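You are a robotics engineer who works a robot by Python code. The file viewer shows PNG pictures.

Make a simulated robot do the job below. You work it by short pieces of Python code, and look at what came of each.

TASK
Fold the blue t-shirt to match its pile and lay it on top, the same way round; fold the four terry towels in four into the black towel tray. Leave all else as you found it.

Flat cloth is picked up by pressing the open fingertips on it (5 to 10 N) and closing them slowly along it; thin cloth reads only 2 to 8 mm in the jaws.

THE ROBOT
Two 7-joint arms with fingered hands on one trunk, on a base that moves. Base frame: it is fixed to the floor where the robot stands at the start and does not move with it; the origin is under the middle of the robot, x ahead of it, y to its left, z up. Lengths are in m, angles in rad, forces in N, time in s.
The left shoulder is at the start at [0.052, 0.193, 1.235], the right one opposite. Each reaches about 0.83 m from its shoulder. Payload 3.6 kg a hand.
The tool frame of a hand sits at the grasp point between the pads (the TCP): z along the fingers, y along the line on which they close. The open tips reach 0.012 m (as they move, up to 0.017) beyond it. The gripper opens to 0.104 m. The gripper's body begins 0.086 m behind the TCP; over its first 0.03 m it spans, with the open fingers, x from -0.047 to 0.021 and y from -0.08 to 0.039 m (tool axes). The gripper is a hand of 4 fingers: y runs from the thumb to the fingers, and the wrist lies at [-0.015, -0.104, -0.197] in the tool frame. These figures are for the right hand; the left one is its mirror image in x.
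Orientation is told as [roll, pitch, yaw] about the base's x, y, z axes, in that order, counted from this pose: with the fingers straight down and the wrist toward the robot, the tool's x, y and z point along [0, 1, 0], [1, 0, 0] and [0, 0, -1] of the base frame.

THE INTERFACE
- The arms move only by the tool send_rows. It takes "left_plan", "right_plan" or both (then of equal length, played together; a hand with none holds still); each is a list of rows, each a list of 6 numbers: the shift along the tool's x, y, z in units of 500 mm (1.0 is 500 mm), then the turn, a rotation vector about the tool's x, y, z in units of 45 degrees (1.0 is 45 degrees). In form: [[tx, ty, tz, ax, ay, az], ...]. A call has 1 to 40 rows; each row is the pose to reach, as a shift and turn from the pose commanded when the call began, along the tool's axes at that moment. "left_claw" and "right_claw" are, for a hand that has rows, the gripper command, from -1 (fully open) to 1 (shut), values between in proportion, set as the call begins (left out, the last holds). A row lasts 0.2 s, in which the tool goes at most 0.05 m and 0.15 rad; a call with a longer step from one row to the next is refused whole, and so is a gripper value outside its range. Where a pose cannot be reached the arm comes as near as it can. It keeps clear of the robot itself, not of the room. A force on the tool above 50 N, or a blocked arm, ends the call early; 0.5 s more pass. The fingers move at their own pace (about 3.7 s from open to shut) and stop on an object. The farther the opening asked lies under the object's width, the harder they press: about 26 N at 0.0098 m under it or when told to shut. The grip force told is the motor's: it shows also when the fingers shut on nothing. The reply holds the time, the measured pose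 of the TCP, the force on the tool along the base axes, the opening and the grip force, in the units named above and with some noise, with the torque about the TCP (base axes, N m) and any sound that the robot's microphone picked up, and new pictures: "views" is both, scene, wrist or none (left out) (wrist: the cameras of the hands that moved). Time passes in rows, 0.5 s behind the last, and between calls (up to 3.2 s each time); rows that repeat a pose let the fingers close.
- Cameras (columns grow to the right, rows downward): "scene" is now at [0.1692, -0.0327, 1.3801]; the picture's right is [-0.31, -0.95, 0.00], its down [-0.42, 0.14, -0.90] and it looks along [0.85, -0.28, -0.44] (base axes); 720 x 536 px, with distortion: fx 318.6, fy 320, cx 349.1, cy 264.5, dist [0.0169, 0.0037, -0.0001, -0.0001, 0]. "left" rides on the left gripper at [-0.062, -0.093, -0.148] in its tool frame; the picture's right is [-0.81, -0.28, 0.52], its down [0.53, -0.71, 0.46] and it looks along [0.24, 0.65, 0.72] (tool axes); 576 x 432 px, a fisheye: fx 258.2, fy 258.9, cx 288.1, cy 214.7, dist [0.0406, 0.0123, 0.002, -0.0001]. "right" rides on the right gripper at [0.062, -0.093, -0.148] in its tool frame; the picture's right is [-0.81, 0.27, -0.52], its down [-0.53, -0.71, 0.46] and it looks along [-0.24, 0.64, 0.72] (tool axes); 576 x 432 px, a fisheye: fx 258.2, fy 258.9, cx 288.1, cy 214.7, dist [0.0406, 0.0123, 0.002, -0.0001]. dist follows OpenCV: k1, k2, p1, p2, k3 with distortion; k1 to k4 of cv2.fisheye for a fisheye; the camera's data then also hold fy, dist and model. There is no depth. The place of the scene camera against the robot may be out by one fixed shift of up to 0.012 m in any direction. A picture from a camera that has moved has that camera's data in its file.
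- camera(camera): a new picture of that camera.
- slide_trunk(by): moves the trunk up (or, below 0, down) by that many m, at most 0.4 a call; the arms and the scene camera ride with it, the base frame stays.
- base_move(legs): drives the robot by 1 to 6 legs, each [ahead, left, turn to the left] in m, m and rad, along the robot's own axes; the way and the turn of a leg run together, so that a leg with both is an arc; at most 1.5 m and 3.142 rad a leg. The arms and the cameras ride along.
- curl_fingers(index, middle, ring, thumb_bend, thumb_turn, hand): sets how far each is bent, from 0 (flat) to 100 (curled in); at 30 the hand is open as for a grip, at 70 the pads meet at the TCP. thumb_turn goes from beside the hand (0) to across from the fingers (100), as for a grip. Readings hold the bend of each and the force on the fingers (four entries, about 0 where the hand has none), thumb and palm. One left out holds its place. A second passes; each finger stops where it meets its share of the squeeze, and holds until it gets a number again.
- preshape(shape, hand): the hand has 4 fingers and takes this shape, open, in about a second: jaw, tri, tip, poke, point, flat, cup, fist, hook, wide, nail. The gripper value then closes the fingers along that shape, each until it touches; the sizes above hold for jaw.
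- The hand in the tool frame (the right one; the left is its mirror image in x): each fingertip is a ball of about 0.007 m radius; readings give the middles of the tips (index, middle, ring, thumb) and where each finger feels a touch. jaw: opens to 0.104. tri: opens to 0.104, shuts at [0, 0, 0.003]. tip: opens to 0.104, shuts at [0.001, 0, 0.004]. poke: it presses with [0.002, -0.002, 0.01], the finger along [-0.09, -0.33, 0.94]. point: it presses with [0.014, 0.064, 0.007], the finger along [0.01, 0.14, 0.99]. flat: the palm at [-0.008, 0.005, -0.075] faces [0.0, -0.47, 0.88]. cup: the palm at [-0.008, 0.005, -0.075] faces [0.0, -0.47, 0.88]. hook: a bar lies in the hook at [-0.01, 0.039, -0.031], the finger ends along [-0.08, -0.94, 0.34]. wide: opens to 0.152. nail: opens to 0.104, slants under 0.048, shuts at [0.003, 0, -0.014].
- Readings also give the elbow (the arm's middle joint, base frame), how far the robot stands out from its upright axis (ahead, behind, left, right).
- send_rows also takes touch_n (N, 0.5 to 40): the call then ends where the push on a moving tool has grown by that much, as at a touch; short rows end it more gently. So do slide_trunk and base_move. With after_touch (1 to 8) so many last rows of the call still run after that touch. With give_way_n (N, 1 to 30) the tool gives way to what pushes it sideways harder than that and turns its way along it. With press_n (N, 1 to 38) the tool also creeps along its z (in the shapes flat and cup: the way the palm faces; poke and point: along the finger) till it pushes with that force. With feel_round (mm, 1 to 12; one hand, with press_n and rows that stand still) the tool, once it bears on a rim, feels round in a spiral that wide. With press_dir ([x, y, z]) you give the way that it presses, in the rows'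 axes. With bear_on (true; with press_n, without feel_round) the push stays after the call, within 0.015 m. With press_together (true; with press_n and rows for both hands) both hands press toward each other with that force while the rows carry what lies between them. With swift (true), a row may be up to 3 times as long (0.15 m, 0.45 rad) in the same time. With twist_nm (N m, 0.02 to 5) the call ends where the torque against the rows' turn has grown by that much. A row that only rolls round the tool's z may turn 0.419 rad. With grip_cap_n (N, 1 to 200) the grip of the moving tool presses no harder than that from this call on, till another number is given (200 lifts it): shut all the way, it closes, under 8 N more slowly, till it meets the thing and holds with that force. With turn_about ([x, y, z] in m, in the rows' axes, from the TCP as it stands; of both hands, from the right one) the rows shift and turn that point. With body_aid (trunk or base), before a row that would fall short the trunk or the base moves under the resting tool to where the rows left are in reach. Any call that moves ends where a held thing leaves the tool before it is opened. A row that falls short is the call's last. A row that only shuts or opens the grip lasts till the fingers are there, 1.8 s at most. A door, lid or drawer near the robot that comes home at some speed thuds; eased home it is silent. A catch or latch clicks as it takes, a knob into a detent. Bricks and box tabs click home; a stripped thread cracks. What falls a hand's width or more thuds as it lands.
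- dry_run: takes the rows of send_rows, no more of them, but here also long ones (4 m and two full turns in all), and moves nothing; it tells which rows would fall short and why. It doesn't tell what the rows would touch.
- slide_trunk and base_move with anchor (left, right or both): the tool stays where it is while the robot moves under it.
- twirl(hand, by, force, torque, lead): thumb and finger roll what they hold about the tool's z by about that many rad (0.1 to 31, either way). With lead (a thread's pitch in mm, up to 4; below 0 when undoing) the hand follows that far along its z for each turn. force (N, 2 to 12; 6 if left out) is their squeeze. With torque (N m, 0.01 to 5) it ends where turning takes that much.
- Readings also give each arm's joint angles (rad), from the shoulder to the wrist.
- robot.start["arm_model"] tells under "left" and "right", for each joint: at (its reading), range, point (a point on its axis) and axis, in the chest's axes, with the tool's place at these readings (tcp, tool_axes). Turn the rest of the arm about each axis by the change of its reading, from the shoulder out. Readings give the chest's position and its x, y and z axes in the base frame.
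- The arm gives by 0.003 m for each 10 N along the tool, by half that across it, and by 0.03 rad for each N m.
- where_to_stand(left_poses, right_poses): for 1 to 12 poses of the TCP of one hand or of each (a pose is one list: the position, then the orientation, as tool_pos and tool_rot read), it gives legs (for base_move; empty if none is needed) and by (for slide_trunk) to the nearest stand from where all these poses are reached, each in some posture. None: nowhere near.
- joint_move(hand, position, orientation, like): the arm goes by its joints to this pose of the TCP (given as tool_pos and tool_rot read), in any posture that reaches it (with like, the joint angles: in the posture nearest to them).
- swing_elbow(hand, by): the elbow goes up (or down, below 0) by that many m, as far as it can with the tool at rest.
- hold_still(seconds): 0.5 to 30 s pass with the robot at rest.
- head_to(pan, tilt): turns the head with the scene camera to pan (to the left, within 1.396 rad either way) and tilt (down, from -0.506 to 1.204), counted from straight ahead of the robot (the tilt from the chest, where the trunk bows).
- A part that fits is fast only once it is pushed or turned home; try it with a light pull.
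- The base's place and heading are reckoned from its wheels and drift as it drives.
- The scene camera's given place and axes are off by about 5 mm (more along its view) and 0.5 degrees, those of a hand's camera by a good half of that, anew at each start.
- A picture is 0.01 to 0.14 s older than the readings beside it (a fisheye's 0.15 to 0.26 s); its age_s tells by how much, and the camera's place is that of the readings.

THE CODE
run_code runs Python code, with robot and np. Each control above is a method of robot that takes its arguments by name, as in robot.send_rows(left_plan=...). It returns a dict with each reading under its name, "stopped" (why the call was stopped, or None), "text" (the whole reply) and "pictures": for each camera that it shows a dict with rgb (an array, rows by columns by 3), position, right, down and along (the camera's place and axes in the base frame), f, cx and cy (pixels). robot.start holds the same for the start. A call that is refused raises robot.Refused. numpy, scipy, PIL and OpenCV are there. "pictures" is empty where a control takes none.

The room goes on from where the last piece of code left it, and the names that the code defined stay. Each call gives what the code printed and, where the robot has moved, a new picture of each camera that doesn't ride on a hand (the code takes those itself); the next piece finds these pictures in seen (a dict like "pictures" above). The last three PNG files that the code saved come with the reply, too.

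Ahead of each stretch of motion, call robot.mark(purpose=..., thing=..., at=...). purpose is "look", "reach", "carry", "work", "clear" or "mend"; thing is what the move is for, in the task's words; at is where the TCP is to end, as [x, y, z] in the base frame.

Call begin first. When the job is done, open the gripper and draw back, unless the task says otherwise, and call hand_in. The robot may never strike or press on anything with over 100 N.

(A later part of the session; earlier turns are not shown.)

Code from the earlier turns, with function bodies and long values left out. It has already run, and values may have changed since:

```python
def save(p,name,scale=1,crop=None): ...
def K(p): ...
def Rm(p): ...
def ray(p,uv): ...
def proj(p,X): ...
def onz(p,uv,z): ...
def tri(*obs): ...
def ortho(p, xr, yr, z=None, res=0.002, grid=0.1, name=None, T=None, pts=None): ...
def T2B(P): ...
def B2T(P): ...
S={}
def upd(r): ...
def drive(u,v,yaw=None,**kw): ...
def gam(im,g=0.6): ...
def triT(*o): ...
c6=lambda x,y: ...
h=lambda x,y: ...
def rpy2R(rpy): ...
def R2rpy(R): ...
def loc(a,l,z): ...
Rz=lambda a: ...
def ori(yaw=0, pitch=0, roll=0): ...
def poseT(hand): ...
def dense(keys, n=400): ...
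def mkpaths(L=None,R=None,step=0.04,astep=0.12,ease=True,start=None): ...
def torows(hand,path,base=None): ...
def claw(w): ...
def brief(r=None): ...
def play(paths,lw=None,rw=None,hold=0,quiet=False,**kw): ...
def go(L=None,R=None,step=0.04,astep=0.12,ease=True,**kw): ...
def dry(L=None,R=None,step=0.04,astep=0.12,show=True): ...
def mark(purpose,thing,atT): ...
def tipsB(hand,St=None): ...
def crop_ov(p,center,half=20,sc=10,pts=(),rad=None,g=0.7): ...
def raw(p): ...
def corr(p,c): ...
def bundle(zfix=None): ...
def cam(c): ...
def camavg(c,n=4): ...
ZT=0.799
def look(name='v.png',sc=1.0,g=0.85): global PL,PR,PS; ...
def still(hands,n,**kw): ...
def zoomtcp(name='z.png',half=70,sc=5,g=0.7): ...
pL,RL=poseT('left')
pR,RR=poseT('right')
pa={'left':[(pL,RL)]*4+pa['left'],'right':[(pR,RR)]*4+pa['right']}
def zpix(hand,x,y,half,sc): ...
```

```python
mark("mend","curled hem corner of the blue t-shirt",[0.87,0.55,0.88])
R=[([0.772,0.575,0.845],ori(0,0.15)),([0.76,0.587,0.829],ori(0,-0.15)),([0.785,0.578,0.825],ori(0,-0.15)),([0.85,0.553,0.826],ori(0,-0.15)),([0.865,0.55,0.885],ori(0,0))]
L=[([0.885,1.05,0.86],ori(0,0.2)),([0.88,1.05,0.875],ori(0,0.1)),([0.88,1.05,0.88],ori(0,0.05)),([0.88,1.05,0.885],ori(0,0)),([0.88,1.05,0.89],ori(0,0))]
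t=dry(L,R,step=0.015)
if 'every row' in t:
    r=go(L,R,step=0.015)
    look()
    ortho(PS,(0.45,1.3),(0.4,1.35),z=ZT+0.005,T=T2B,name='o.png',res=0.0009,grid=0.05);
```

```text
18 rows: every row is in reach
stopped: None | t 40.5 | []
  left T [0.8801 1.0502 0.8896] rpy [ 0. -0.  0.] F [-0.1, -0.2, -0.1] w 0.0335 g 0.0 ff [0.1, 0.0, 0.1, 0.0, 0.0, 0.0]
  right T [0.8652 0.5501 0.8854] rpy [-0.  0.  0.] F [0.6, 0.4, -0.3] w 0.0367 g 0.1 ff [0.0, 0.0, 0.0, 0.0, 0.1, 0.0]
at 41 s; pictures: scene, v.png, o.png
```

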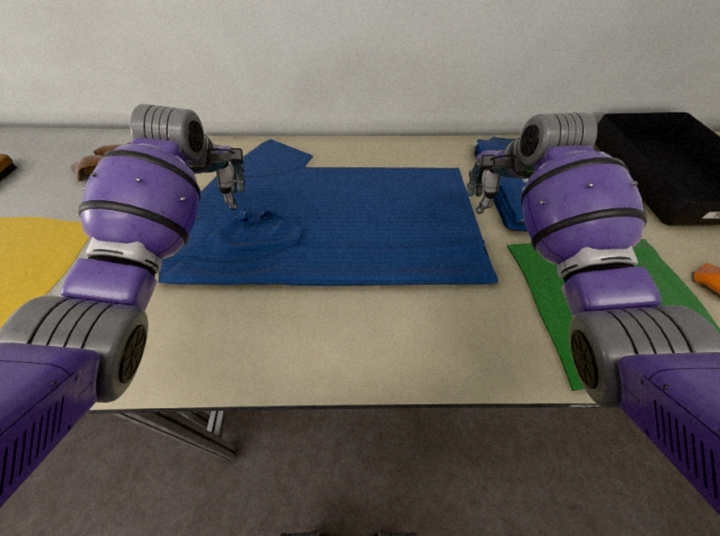

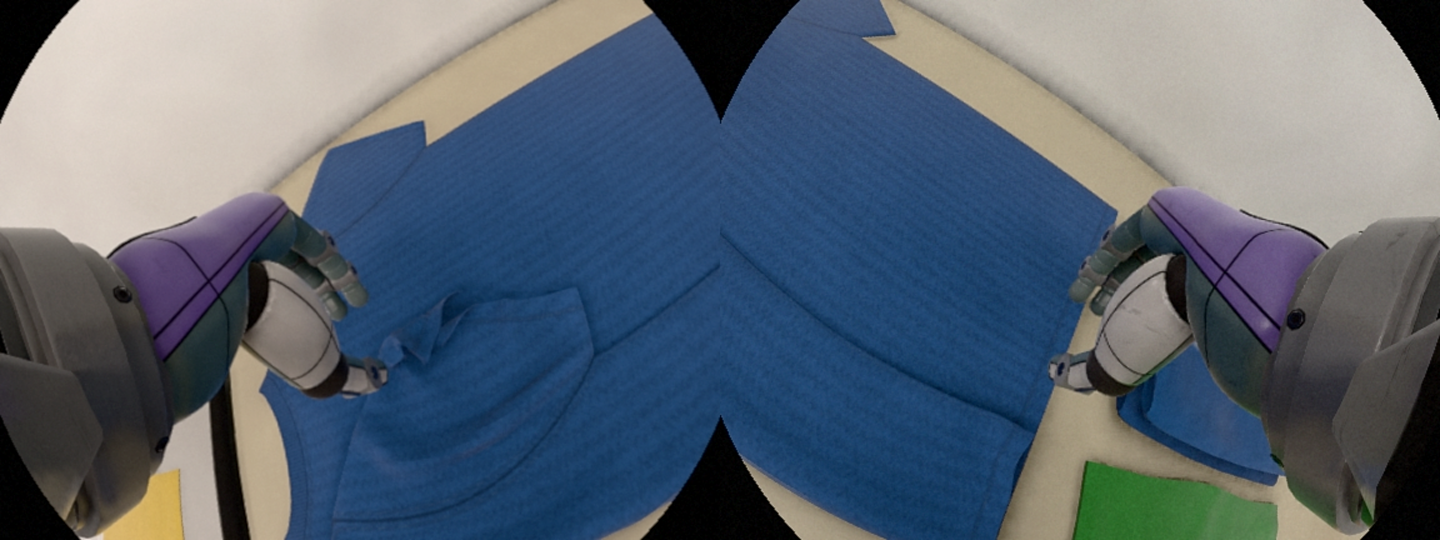

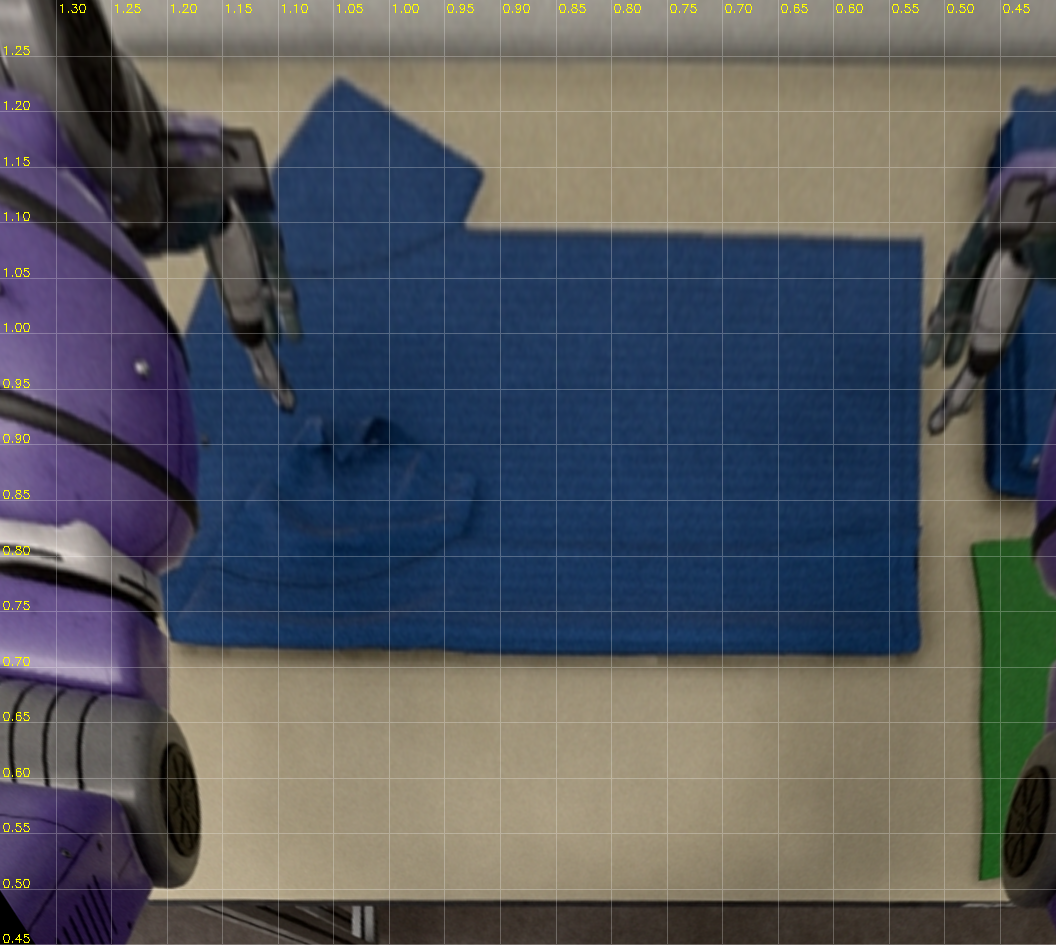

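```python
mark("reach","far sleeve and hem corner of the blue t-shirt",[0.88,1.05,0.89])
r=upd(robot.slide_trunk(by=-0.15,anchor='both')); brief(r)
print(S['chest position'],S['chest axes'],S['stands out'],S['left_elbow'],S['right_elbow'],S['trunk travel left (down, up)'],S['head pan, tilt'])
r=upd(robot.head_to(pan=0,tilt=1.1))
look()
print(B2T(PS['position']),PS['along'])
save(gam(PS['rgb'],0.6),'s.png',2)
```

```text
stopped: None | t 43.5 | []
  left T [0.88   1.0502 0.8906] rpy [ 0.   -0.    0.01] F [-0.3, -0.2, 0.2] w 0.0335 g 0.2 ff [0.0, 0.1, 0.0, 0.1, 0.1, 0.1]
  right T [0.8647 0.5501 0.8861] rpy [-0.  0.  0.] F [0.6, 0.3, -0.1] w 0.0367 g 0.1 ff [0.0, 0.1, 0.0, 0.0, 0.0, 0.0]
[0.0503, 0.8715, 1.0943] [[0.8052, 0.2142, -0.553], [-0.257, 0.9664, 0.0], [0.5344, 0.1421, 0.8332]] [0.72, 0.28, 0.34, 0.36] [0.233, 1.207, 0.908] [0.371, 0.647, 0.906] [-0.313, 0.223] [-0.002, 0.92]
[0.3922 0.824  1.1579] [ 0.4397  0.1153 -0.8907]
at 45 s; pictures: scene, v.png, s.png
```

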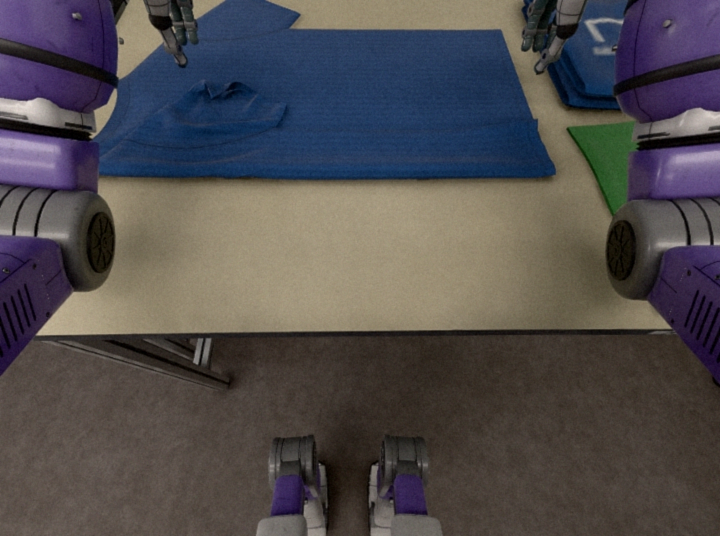

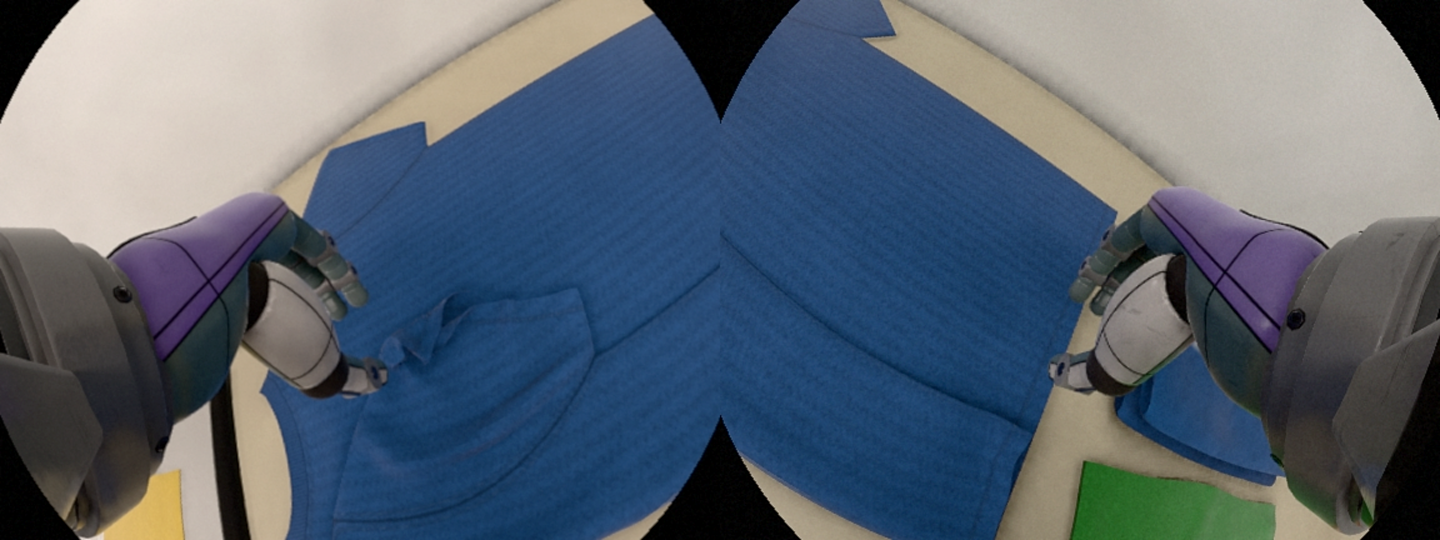

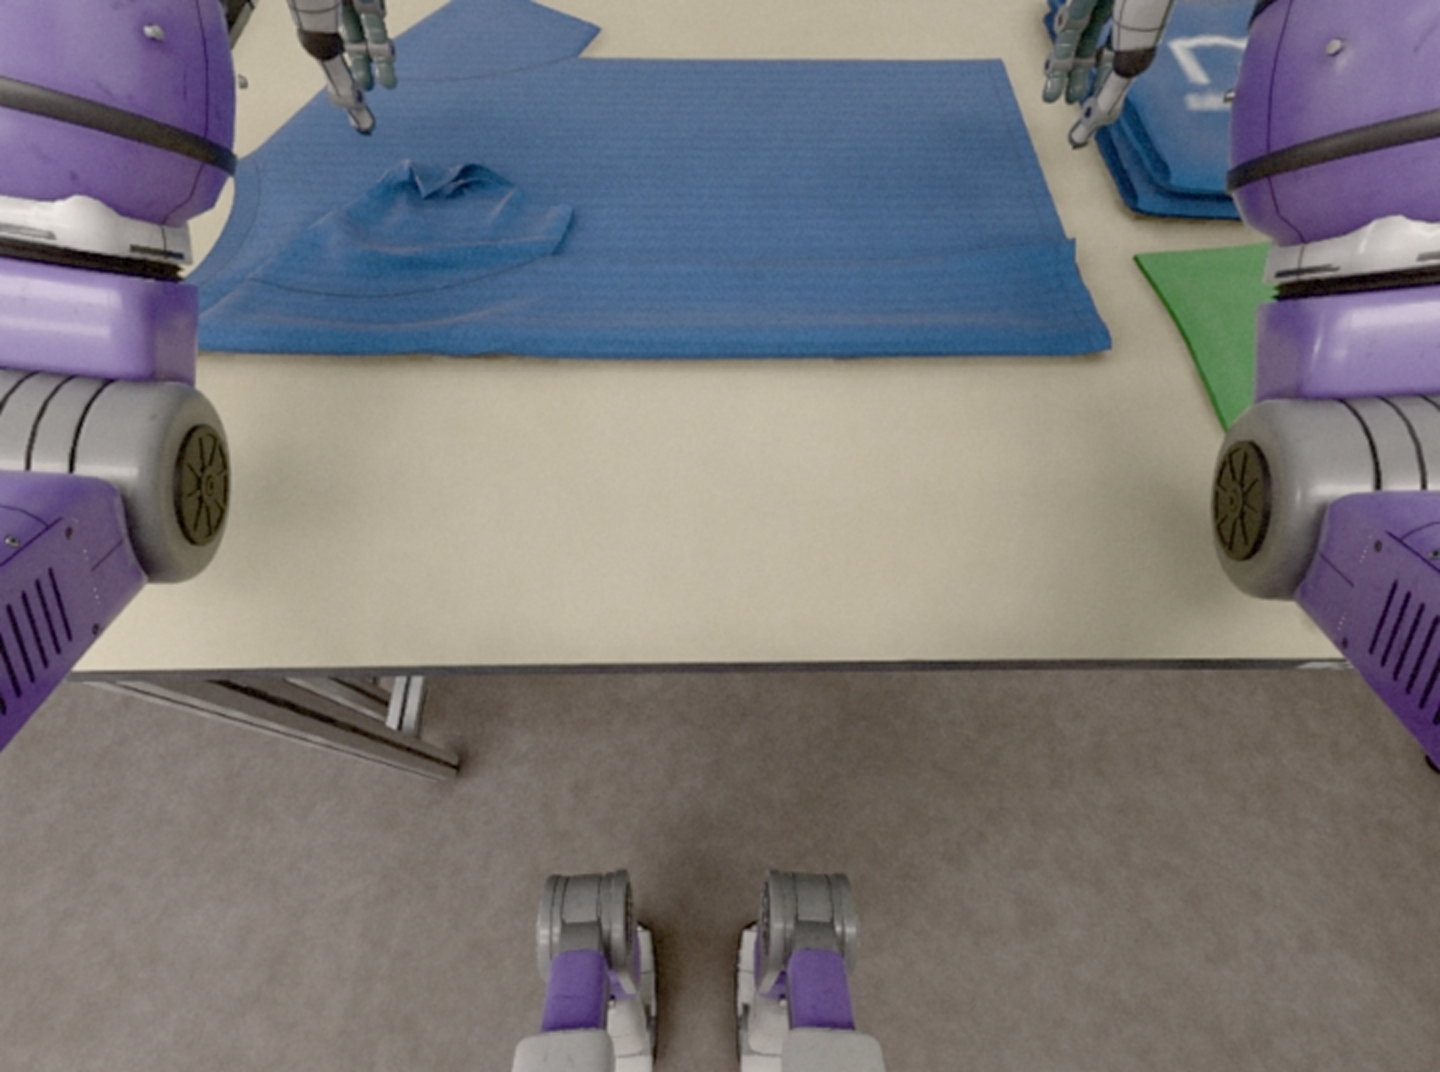

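```python
def elb(): 
    print('  elbows T',B2T(np.array(S['left_elbow'])),B2T(np.array(S['right_elbow'])))
mark("reach","far sleeve and hem corner of the blue t-shirt",[0.985,1.04,0.86])
upd(robot.head_to(pan=0,tilt=0.72))
r=upd(robot.swing_elbow(hand='right',by=0.08)); print(r['stopped'])
r=upd(robot.swing_elbow(hand='left',by=0.06)); print(r['stopped'])
elb()
L=[([0.885,1.048,0.85],ori(0,-0.1)),([0.892,1.047,0.829],ori(0,-0.15)),([0.92,1.046,0.826],ori(0,-0.15)),([0.975,1.044,0.826],ori(0,-0.15)),([0.985,1.04,0.86],ori(0,-0.05))]
R=[([0.865,0.551,0.88],ori()),([0.865,0.551,0.875],ori()),([0.865,0.552,0.87],ori()),([0.865,0.553,0.865],ori()),([0.865,0.553,0.86],ori())]
t=dry(L,R,step=0.018)
if 'every row' in t:
    r=go(L,R,step=0.018); elb()
    look()
```

```text
None
None
  elbows T [0.5411 1.1871 0.969 ] [0.512  0.4268 0.983 ]
12 rows: every row is in reach
stopped: None | t 51.4 | []
  left T [0.9849 1.0392 0.8608] rpy [-0.   -0.06 -0.01] F [-0.1, -0.3, 0.0] w 0.0335 g 0.1 ff [0.0, 0.0, 0.0, 0.0, 0.1, 0.1]
  right T [0.8652 0.5529 0.8597] rpy [-0.  0.  0.] F [0.3, 0.2, 0.1] w 0.0367 g 0.0 ff [0.0, 0.0, 0.0, 0.0, 0.1, 0.1]
  elbows T [0.5906 1.1078 0.997 ] [0.5072 0.4281 0.972 ]
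at 51 s; pictures: scene, v.png
```

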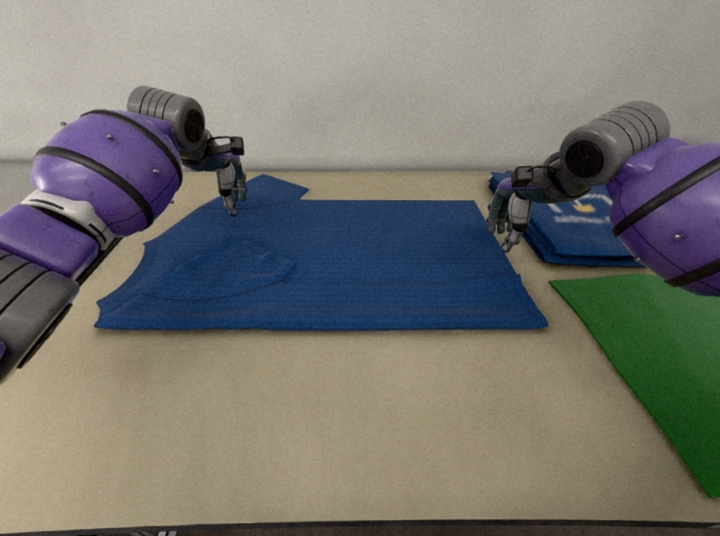

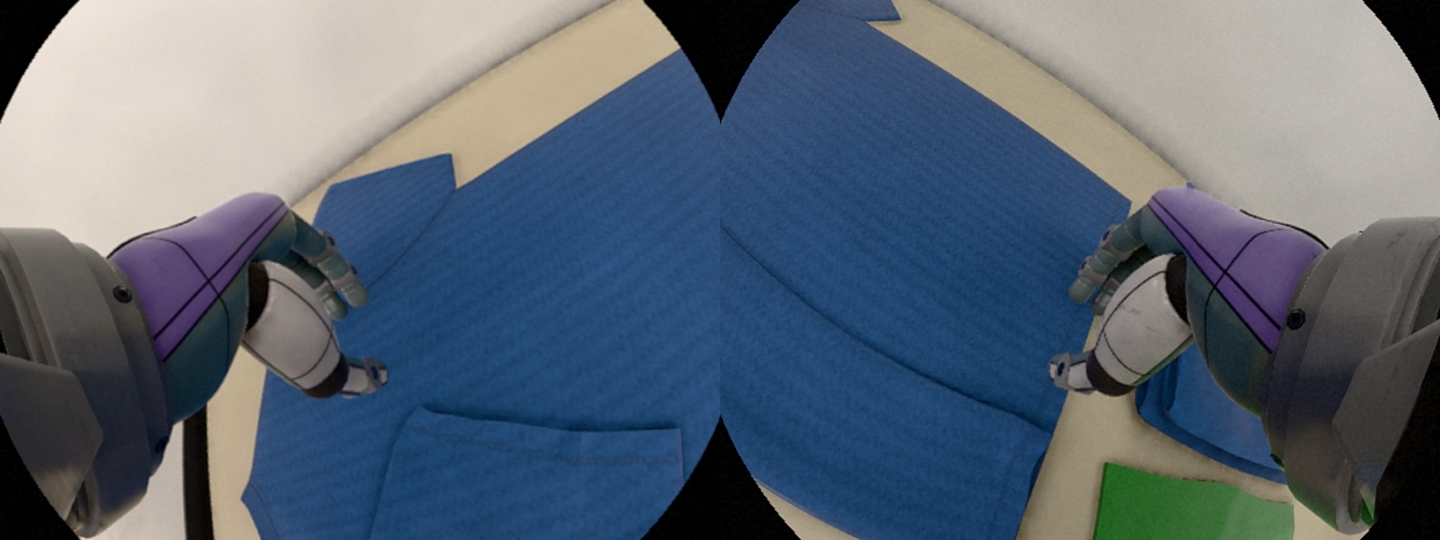

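```python
mark("reach","far sleeve and hem corner of the blue t-shirt",[1.175,1.037,0.86])
t0=S['time_s']
r=upd(robot.base_move(legs=[[0.19,0.0,0.0]])); brief(r); print(B2T([*S['robot x, y, heading'][:2],0]),S['robot x, y, heading'][2]); elb()
look()
def orth(p=None,ur=(0.45,1.3),vr=(0.4,1.35),z=0.005,res=0.0009,name='o.png',g=0.75,pts=None):
    p=PS if p is None else p
    q=dict(p); q['rgb']=gam(p['rgb'],g)
    return ortho(q,ur,vr,z=ZT+z,T=T2B,name=name,res=res,grid=0.05,pts=pts)
orth(z=0.003);
```

```text
stopped: None | t 53.3 | []
  left T [1.1699 1.0361 0.8602] rpy [-0.   -0.05 -0.01] F [-0.2, -0.1, 0.4] w 0.0335 g 0.0 ff [0.0, 0.1, 0.0, 0.0, 0.0, 0.0]
  right T [1.0492 0.5498 0.8597] rpy [-0.  0. -0.] F [0.8, 0.2, 0.0] w 0.0367 g 0.0 ff [0.1, 0.0, 0.0, 0.0, 0.0, 0.1]
[0.4006 0.8238 0.    ] 0.256
  elbows T [0.7763 1.1036 0.998 ] [0.6913 0.4254 0.972 ]
at 53 s; pictures: scene, v.png, o.png
```

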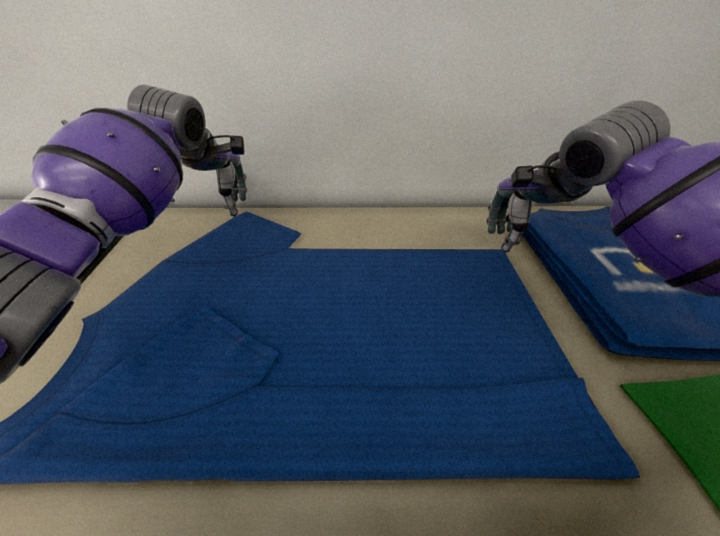

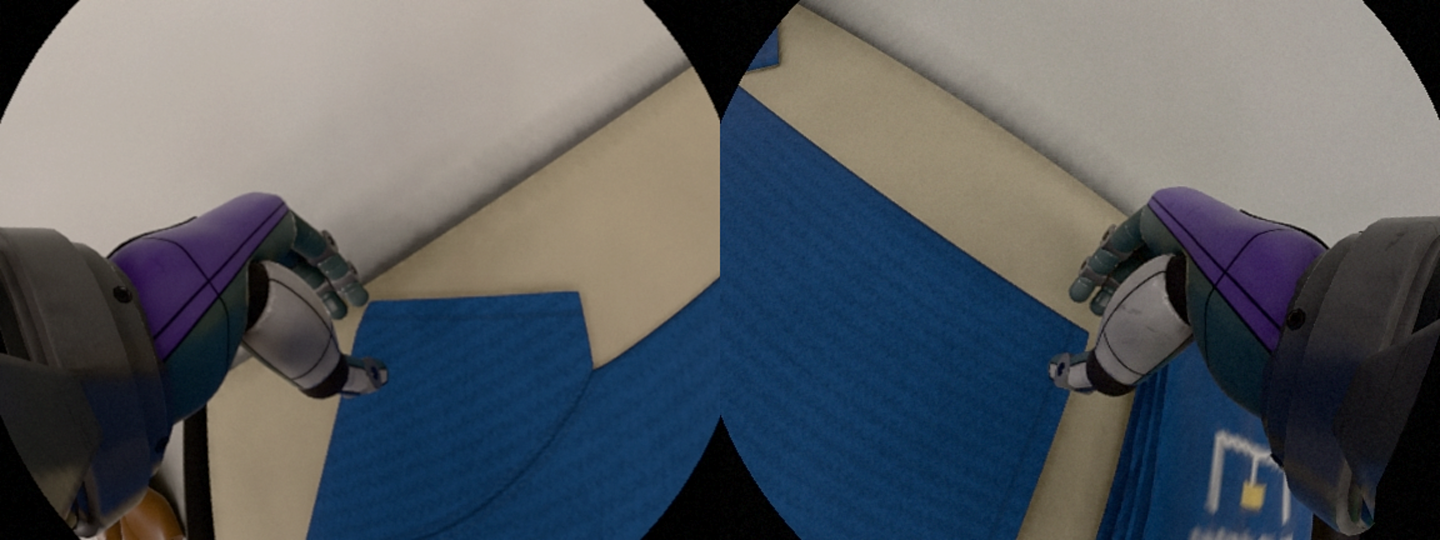

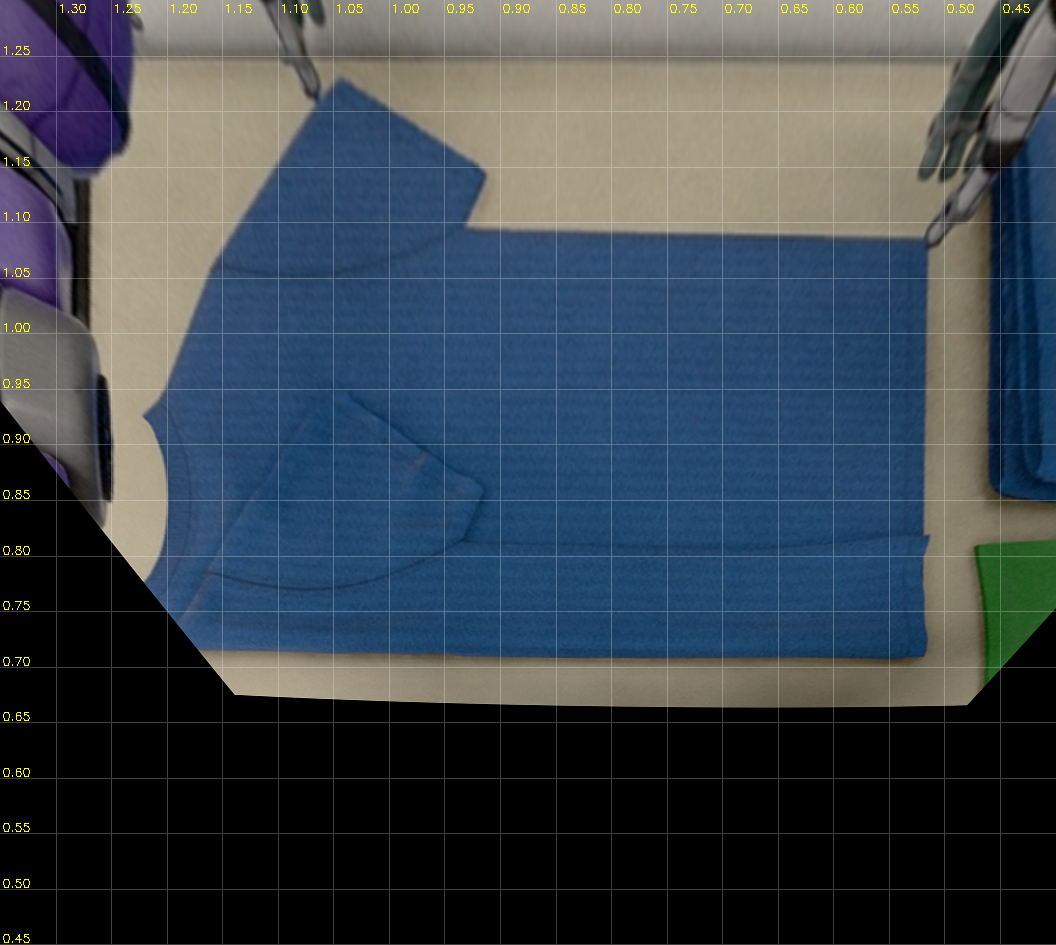

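```python
def pinch(shift,press=7,npress=5,nclose=9,pre=True):
    # shift: dict hand -> T-frame vector moved while the fingers close
    hands=tuple(shift)
    if pre:
        a={hd_+'_plan':[[0.]*6]*npress for hd_ in hands}
        r=upd(robot.send_rows(**a,press_n=press)); brief(r)
    a={}
    for hd_ in hands:
        P,Rc=poseT(hd_); d=Rc.T@np.array(shift[hd_],float)/0.5; d[2]=0
        tcl=max(1,S[hd_+'_width']/0.028/0.2)
        a[hd_+'_plan']=[list(map(float,np.r_[d*min(1,(i+1)/tcl),0,0,0])) for i in range(nclose)]
        a[hd_+'_claw']=1
    r=upd(robot.send_rows(**a,press_n=press)); brief(r)
    return r
mark("reach","far sleeve and hem corner of the blue t-shirt",[1.178,1.035,0.813])
L=[([1.178,1.035,0.819],ori(-0.01))]; R=[([1.054,0.549,0.819],ori())]
t=dry(L,R,step=0.015)
if 'every row' in t:
    go(L,R,step=0.015)
    pinch({'left':[-0.016,0,0],'right':[-0.017,0,0]}); elb()
    look(); zoomtcp(); orth()
```

```text
4 rows: every row is in reach
stopped: None | t 54.4 | []
  left T [1.1778 1.035  0.8195] rpy [-0.    0.   -0.01] F [-0.4, 0.0, 0.3] w 0.0335 g 0.0 ff [0.0, 0.0, 0.0, 0.0, 0.0, 0.0]
  right T [1.0545 0.5489 0.8188] rpy [-0.  0. -0.] F [0.4, 0.0, 0.1] w 0.0367 g 0.1 ff [0.0, 0.0, 0.1, 0.0, 0.1, 0.0]
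stopped: None | t 55.9 | []
  left T [1.178  1.0349 0.8135] rpy [-0.   -0.01 -0.01] F [-0.6, 0.7, 6.4] w 0.0367 g 0.1 ff [0.0, 0.0, 0.0, 0.0, 0.0, 0.0]
  right T [1.054  0.5492 0.813 ] rpy [-0.  0. -0.] F [0.1, -0.8, 7.5] w 0.0374 g 5.4 ff [0.0, 0.0, 0.0, 0.0, 0.0, 0.0]
stopped: None | t 58.5 | []
  left T [1.1622 1.0343 0.8143] rpy [-0.   -0.   -0.01] F [0.6, 0.5, 6.1] w 0.0 g 25.7 ff [0.1, 0.1, 0.0, 0.1, 0.0, 0.0]
  right T [1.0377 0.5503 0.8124] rpy [ 0.   -0.01  0.  ] F [0.3, 1.5, 8.0] w 0.0072 g 25.7 ff [0.1, 0.1, 0.1, 0.0, 0.0, 0.0]
  elbows T [0.7734 1.0971 0.982 ] [0.6732 0.4201 0.95  ]
at 59 s; pictures: scene, v.png, z.png, o.png
```

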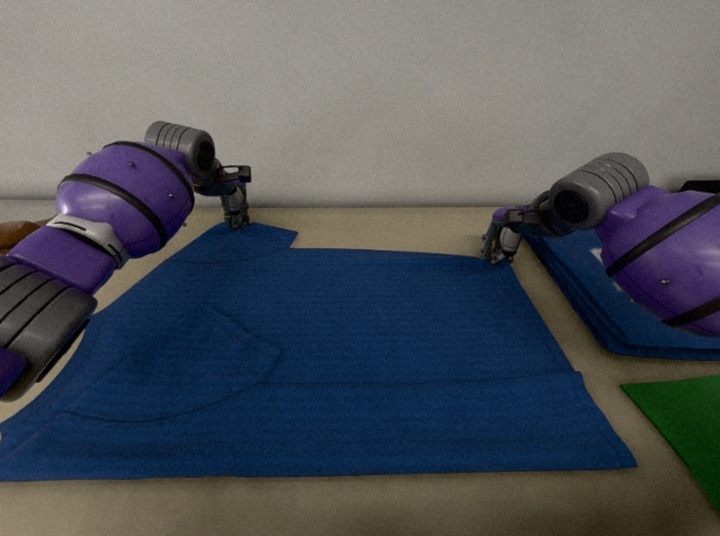

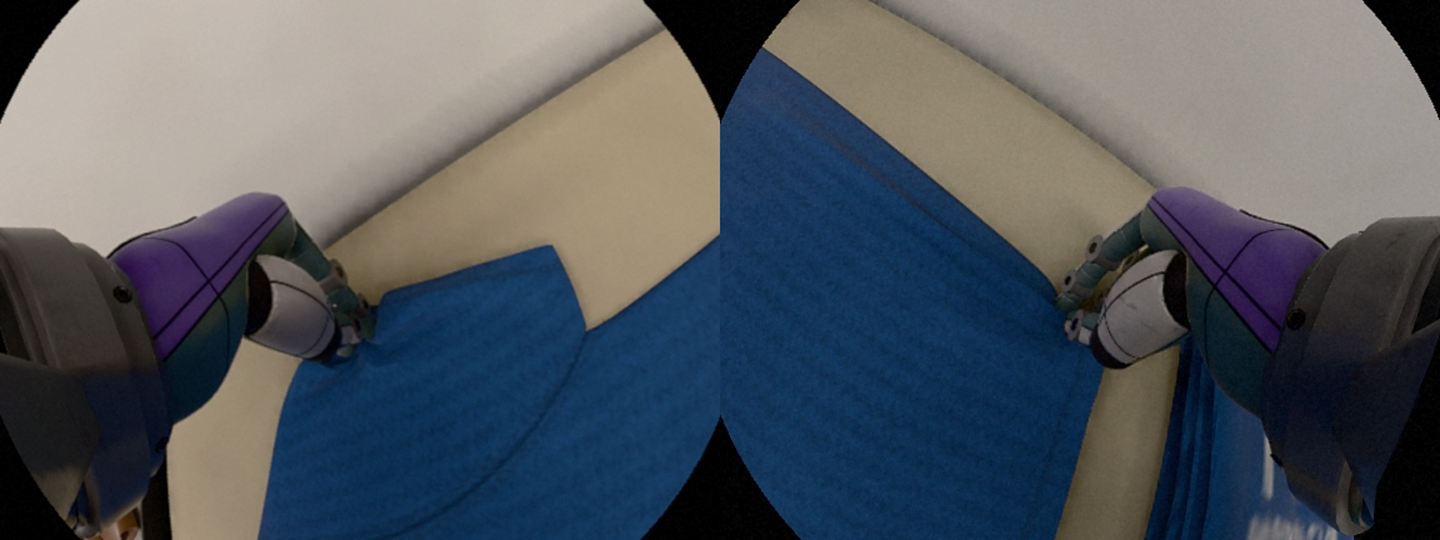

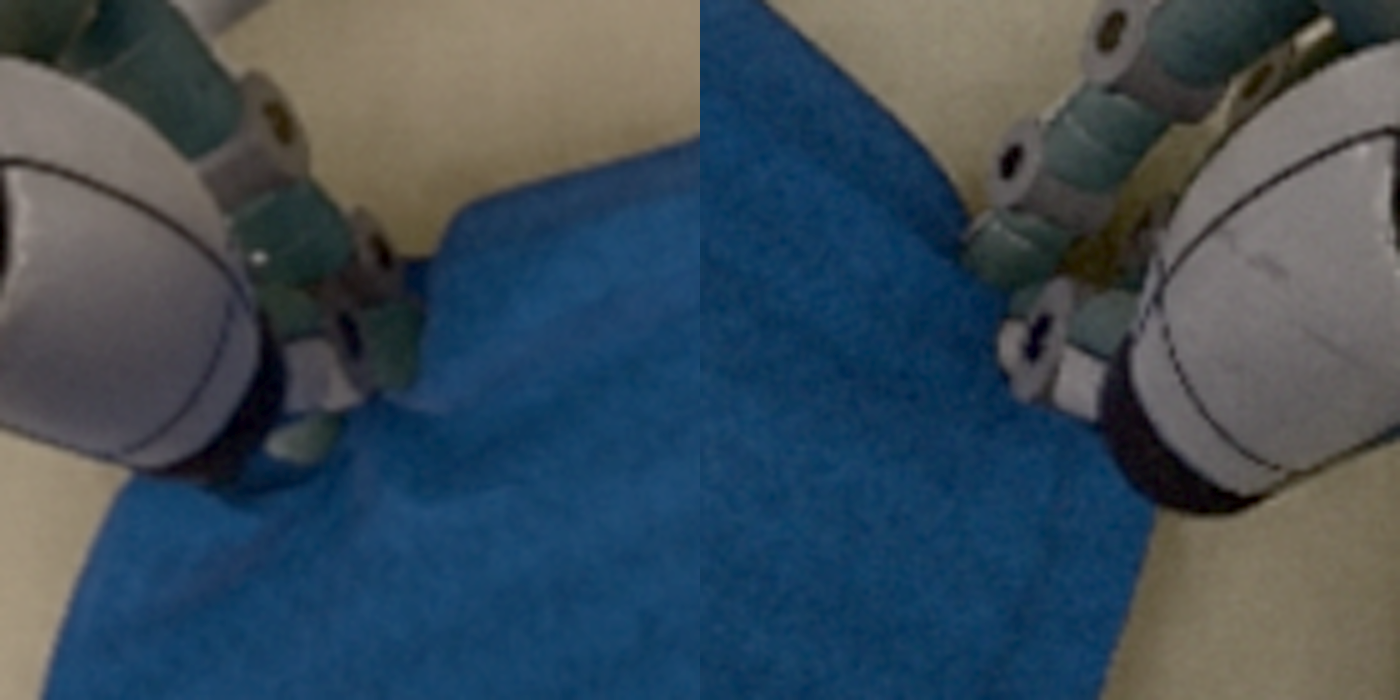

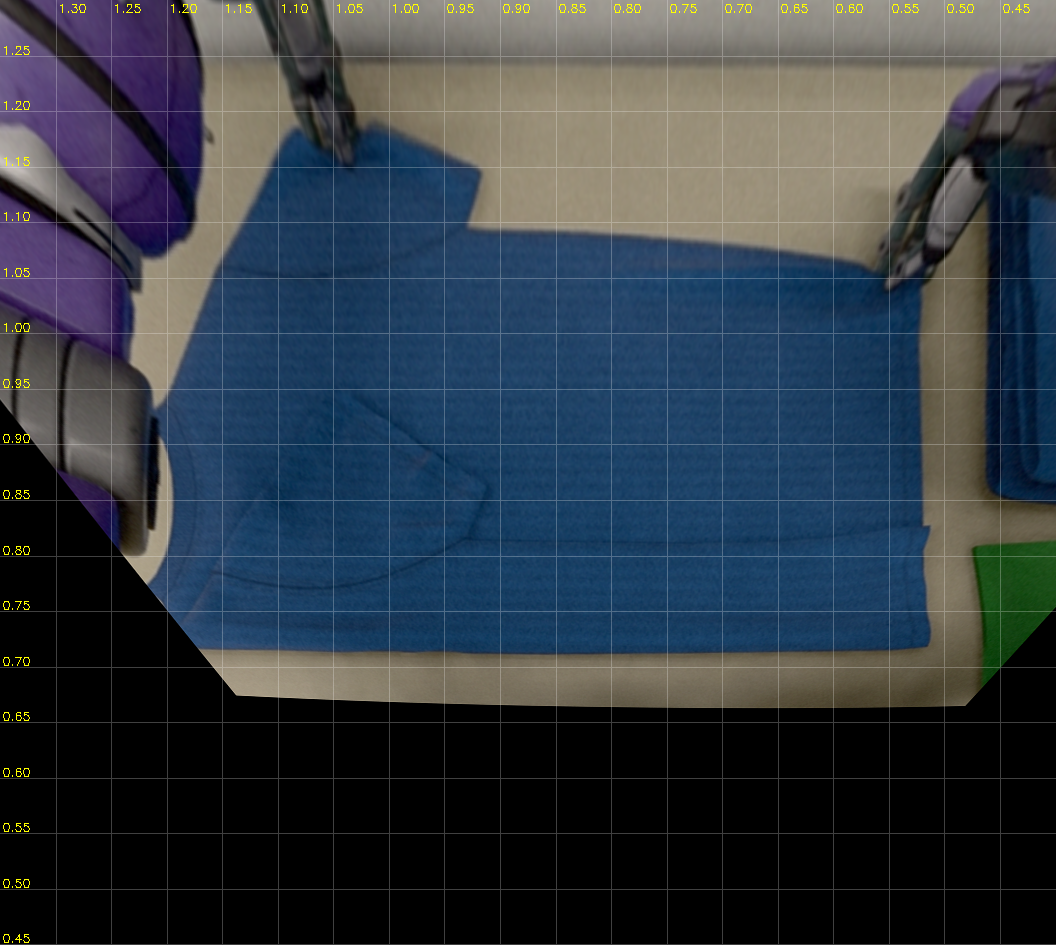

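```python
print(B2T(tipsB('left')),B2T(tipsB('right')))
mark("work","fold the far side of the blue t-shirt over",[0.825,1.035,0.84])
L=[([1.155,1.035,0.855],ori(0,0)),([1.12,1.035,0.915],ori(0,-0.1))]
R=[([1.035,0.55,0.832],ori(0,-0.03)),([1.022,0.55,0.852],ori(0,-0.15))]
t=dry(L,R,step=0.018)
if 'every row' in t:
    go(L,R,step=0.018); elb()
    look(); zoomtcp()
```

```text
[[1.1657 1.0286 0.8101]
 [1.1643 1.0465 0.8104]
 [1.1626 1.0612 0.814 ]
 [1.1542 1.0348 0.8103]] [[1.0494 0.5569 0.8083]
 [1.0466 0.5384 0.8108]
 [1.044  0.5227 0.8123]
 [1.037  0.5527 0.8136]]
8 rows: every row is in reach
stopped: None | t 61.6 | []
  left T [1.1202 1.0352 0.9111] rpy [ 0.01 -0.09 -0.01] F [-0.2, -0.3, 0.2] w 0.0 g 3.2 ff [0.0, 0.0, 0.0, 0.0, 0.0, 0.0]
  right T [1.0222 0.5491 0.847 ] rpy [-0.   -0.14  0.  ] F [0.6, 0.3, -0.5] w 0.0 g 26.1 ff [0.1, 0.1, 0.0, 0.0, 0.0, 0.1]
  elbows T [0.7523 1.1477 0.98  ] [0.6471 0.3972 0.954 ]
at 62 s; pictures: scene, v.png, z.png
```

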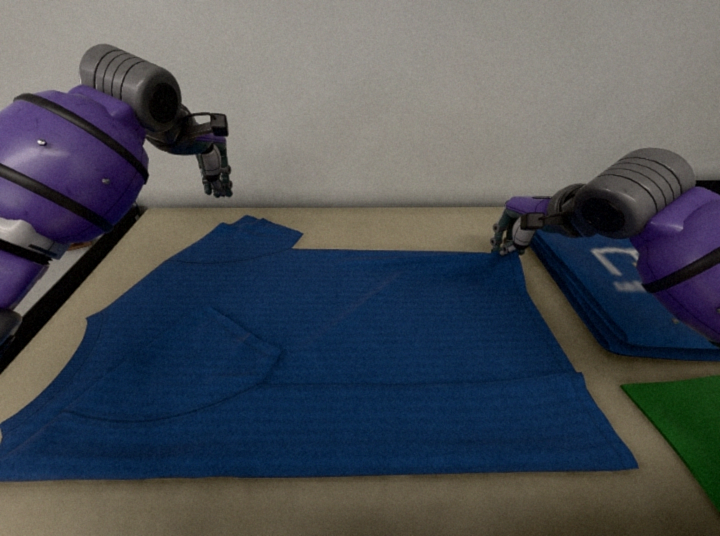

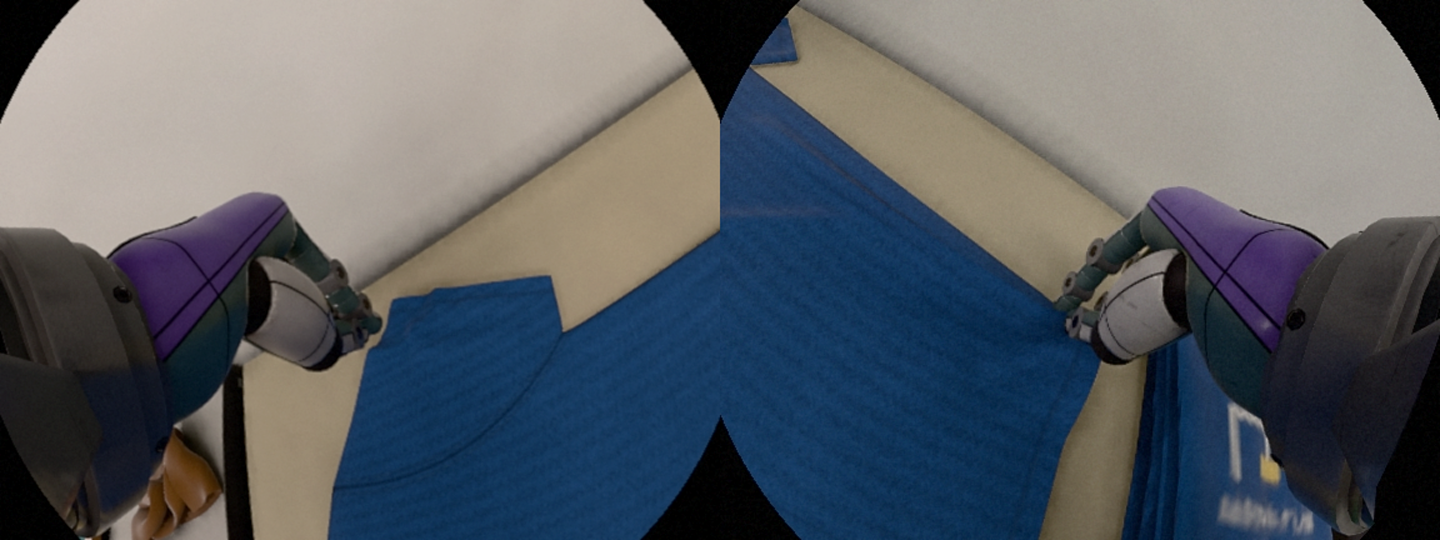

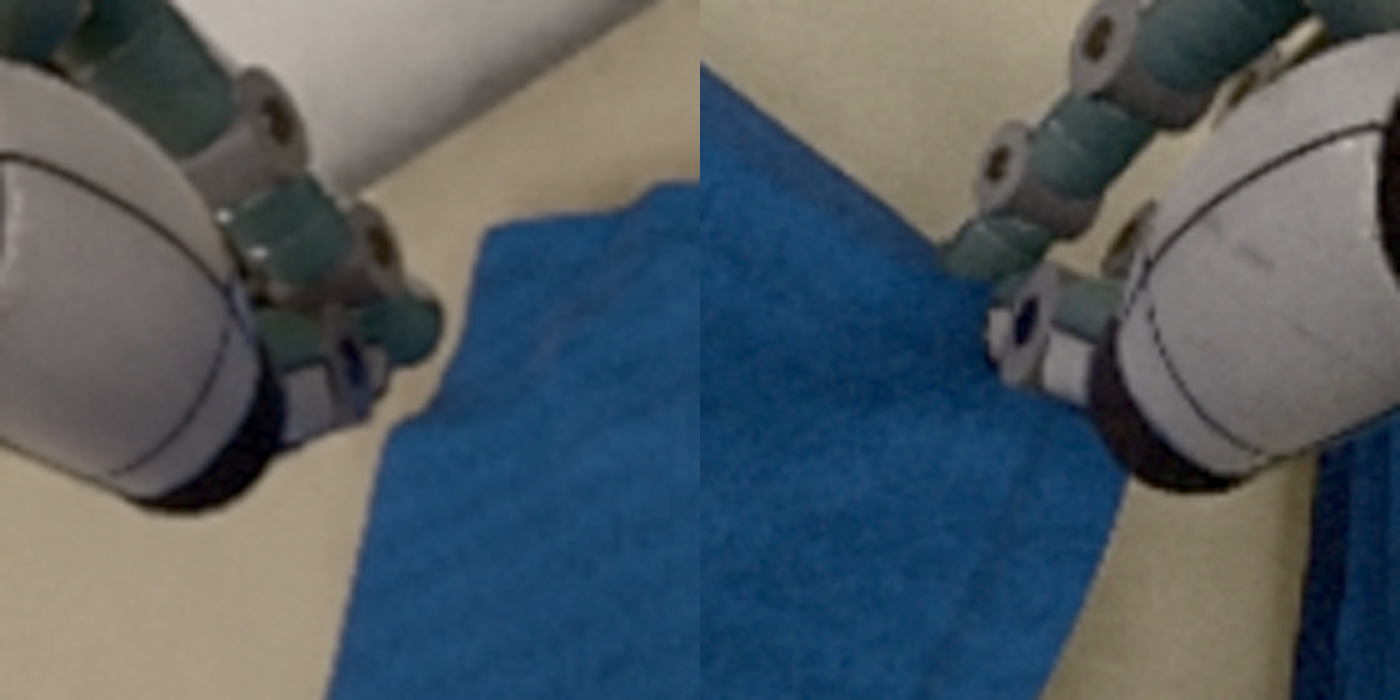

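```python
orth(PL,(1.0,1.3),(0.85,1.2),z=0.004,res=0.0005);
print(S['left_fingertips'],S['left_bend'],S['right_fingertips'],S['right_bend'])
```

```text
[[-0.0082, 0.0014, 0.004], [0.0116, -0.0005, 0.0021], [0.0272, 0.0037, 0.0004], [0.0002, -0.0005, -0.0009]] [70.0, 72.0, 71.0, 74.0, 100.0] [[0.011, 0.01, 0.0055], [-0.0116, 0.0062, 0.0044], [-0.0272, 0.0019, 0.0002], [0.0022, 0.0017, -0.0001]] [66.0, 70.0, 71.0, 75.0, 100.0]
at 62 s; pictures: o.png
```

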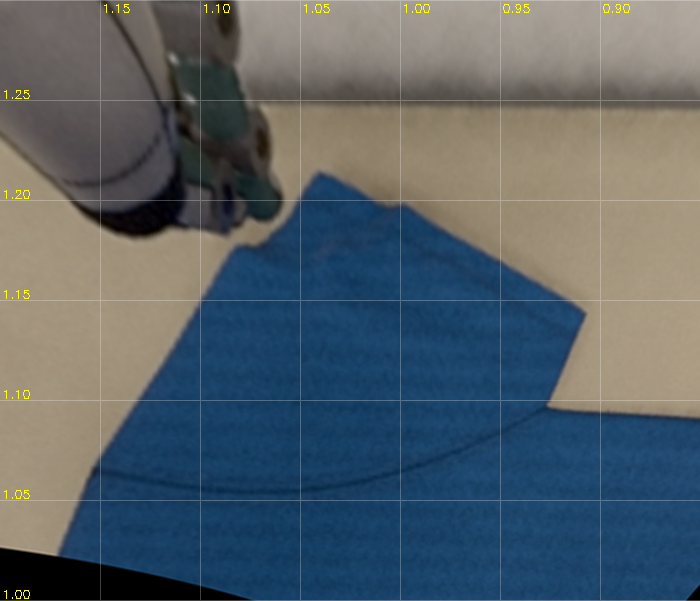

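```python
mark("mend","far sleeve of the blue t-shirt",[1.17,1.036,0.813])
L=[([1.16,1.036,0.86],ori(-0.01,-0.03)),([1.172,1.036,0.821],ori(-0.01,-0.03))]
go(L,None,step=0.013,lw=0.046)
pinch({'left':[-0.008,0,0]},nclose=11)
print(S['left_fingertips'],S['left_bend'])
look(); zoomtcp()
```

```text
stopped: None | t 64.1 | []
  left T [1.172  1.036  0.8201] rpy [-0.   -0.03 -0.01] F [-0.2, -0.2, 0.2] w 0.0461 g 0.1 ff [0.1, 0.0, 0.1, 0.1, 0.0, 0.0]
  right T [1.0222 0.5489 0.8468] rpy [-0.   -0.14  0.  ] F [0.6, 0.3, -0.4] w 0.0 g 26.0 ff [0.1, 0.0, 0.0, 0.0, 0.0, 0.1]
stopped: None | t 65.2 | []
  left T [1.1726 1.0356 0.814 ] rpy [-0.   -0.03 -0.01] F [-0.9, -0.1, 6.0] w 0.0464 g 0.0 ff [0.0, 0.0, 0.0, 0.0, 0.0, 0.0]
  right T [1.0217 0.5489 0.8471] rpy [-0.   -0.14  0.  ] F [0.7, 0.5, -0.6] w 0.0 g 26.1 ff [0.0, 0.0, 0.0, 0.0, 0.1, 0.0]
stopped: None | t 67.9 | []
  left T [1.1646 1.0353 0.8141] rpy [-0.   -0.03 -0.01] F [-0.3, -0.8, 5.0] w 0.0 g 26.1 ff [0.0, 0.0, 0.0, 0.0, 0.0, 0.0]
  right T [1.0217 0.5488 0.8471] rpy [-0.   -0.14  0.  ] F [0.6, 0.4, -0.6] w 0.0 g 26.2 ff [0.0, 0.1, 0.1, 0.1, 0.0, 0.0]
[[-0.007, 0.0005, 0.0038], [0.0109, -0.0007, 0.0033], [0.0271, -0.0006, 0.0007], [-0.0005, -0.0117, 0.0023]] [71.0, 72.0, 72.0, 67.0, 100.0]
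at 68 s; pictures: scene, v.png, z.png
```

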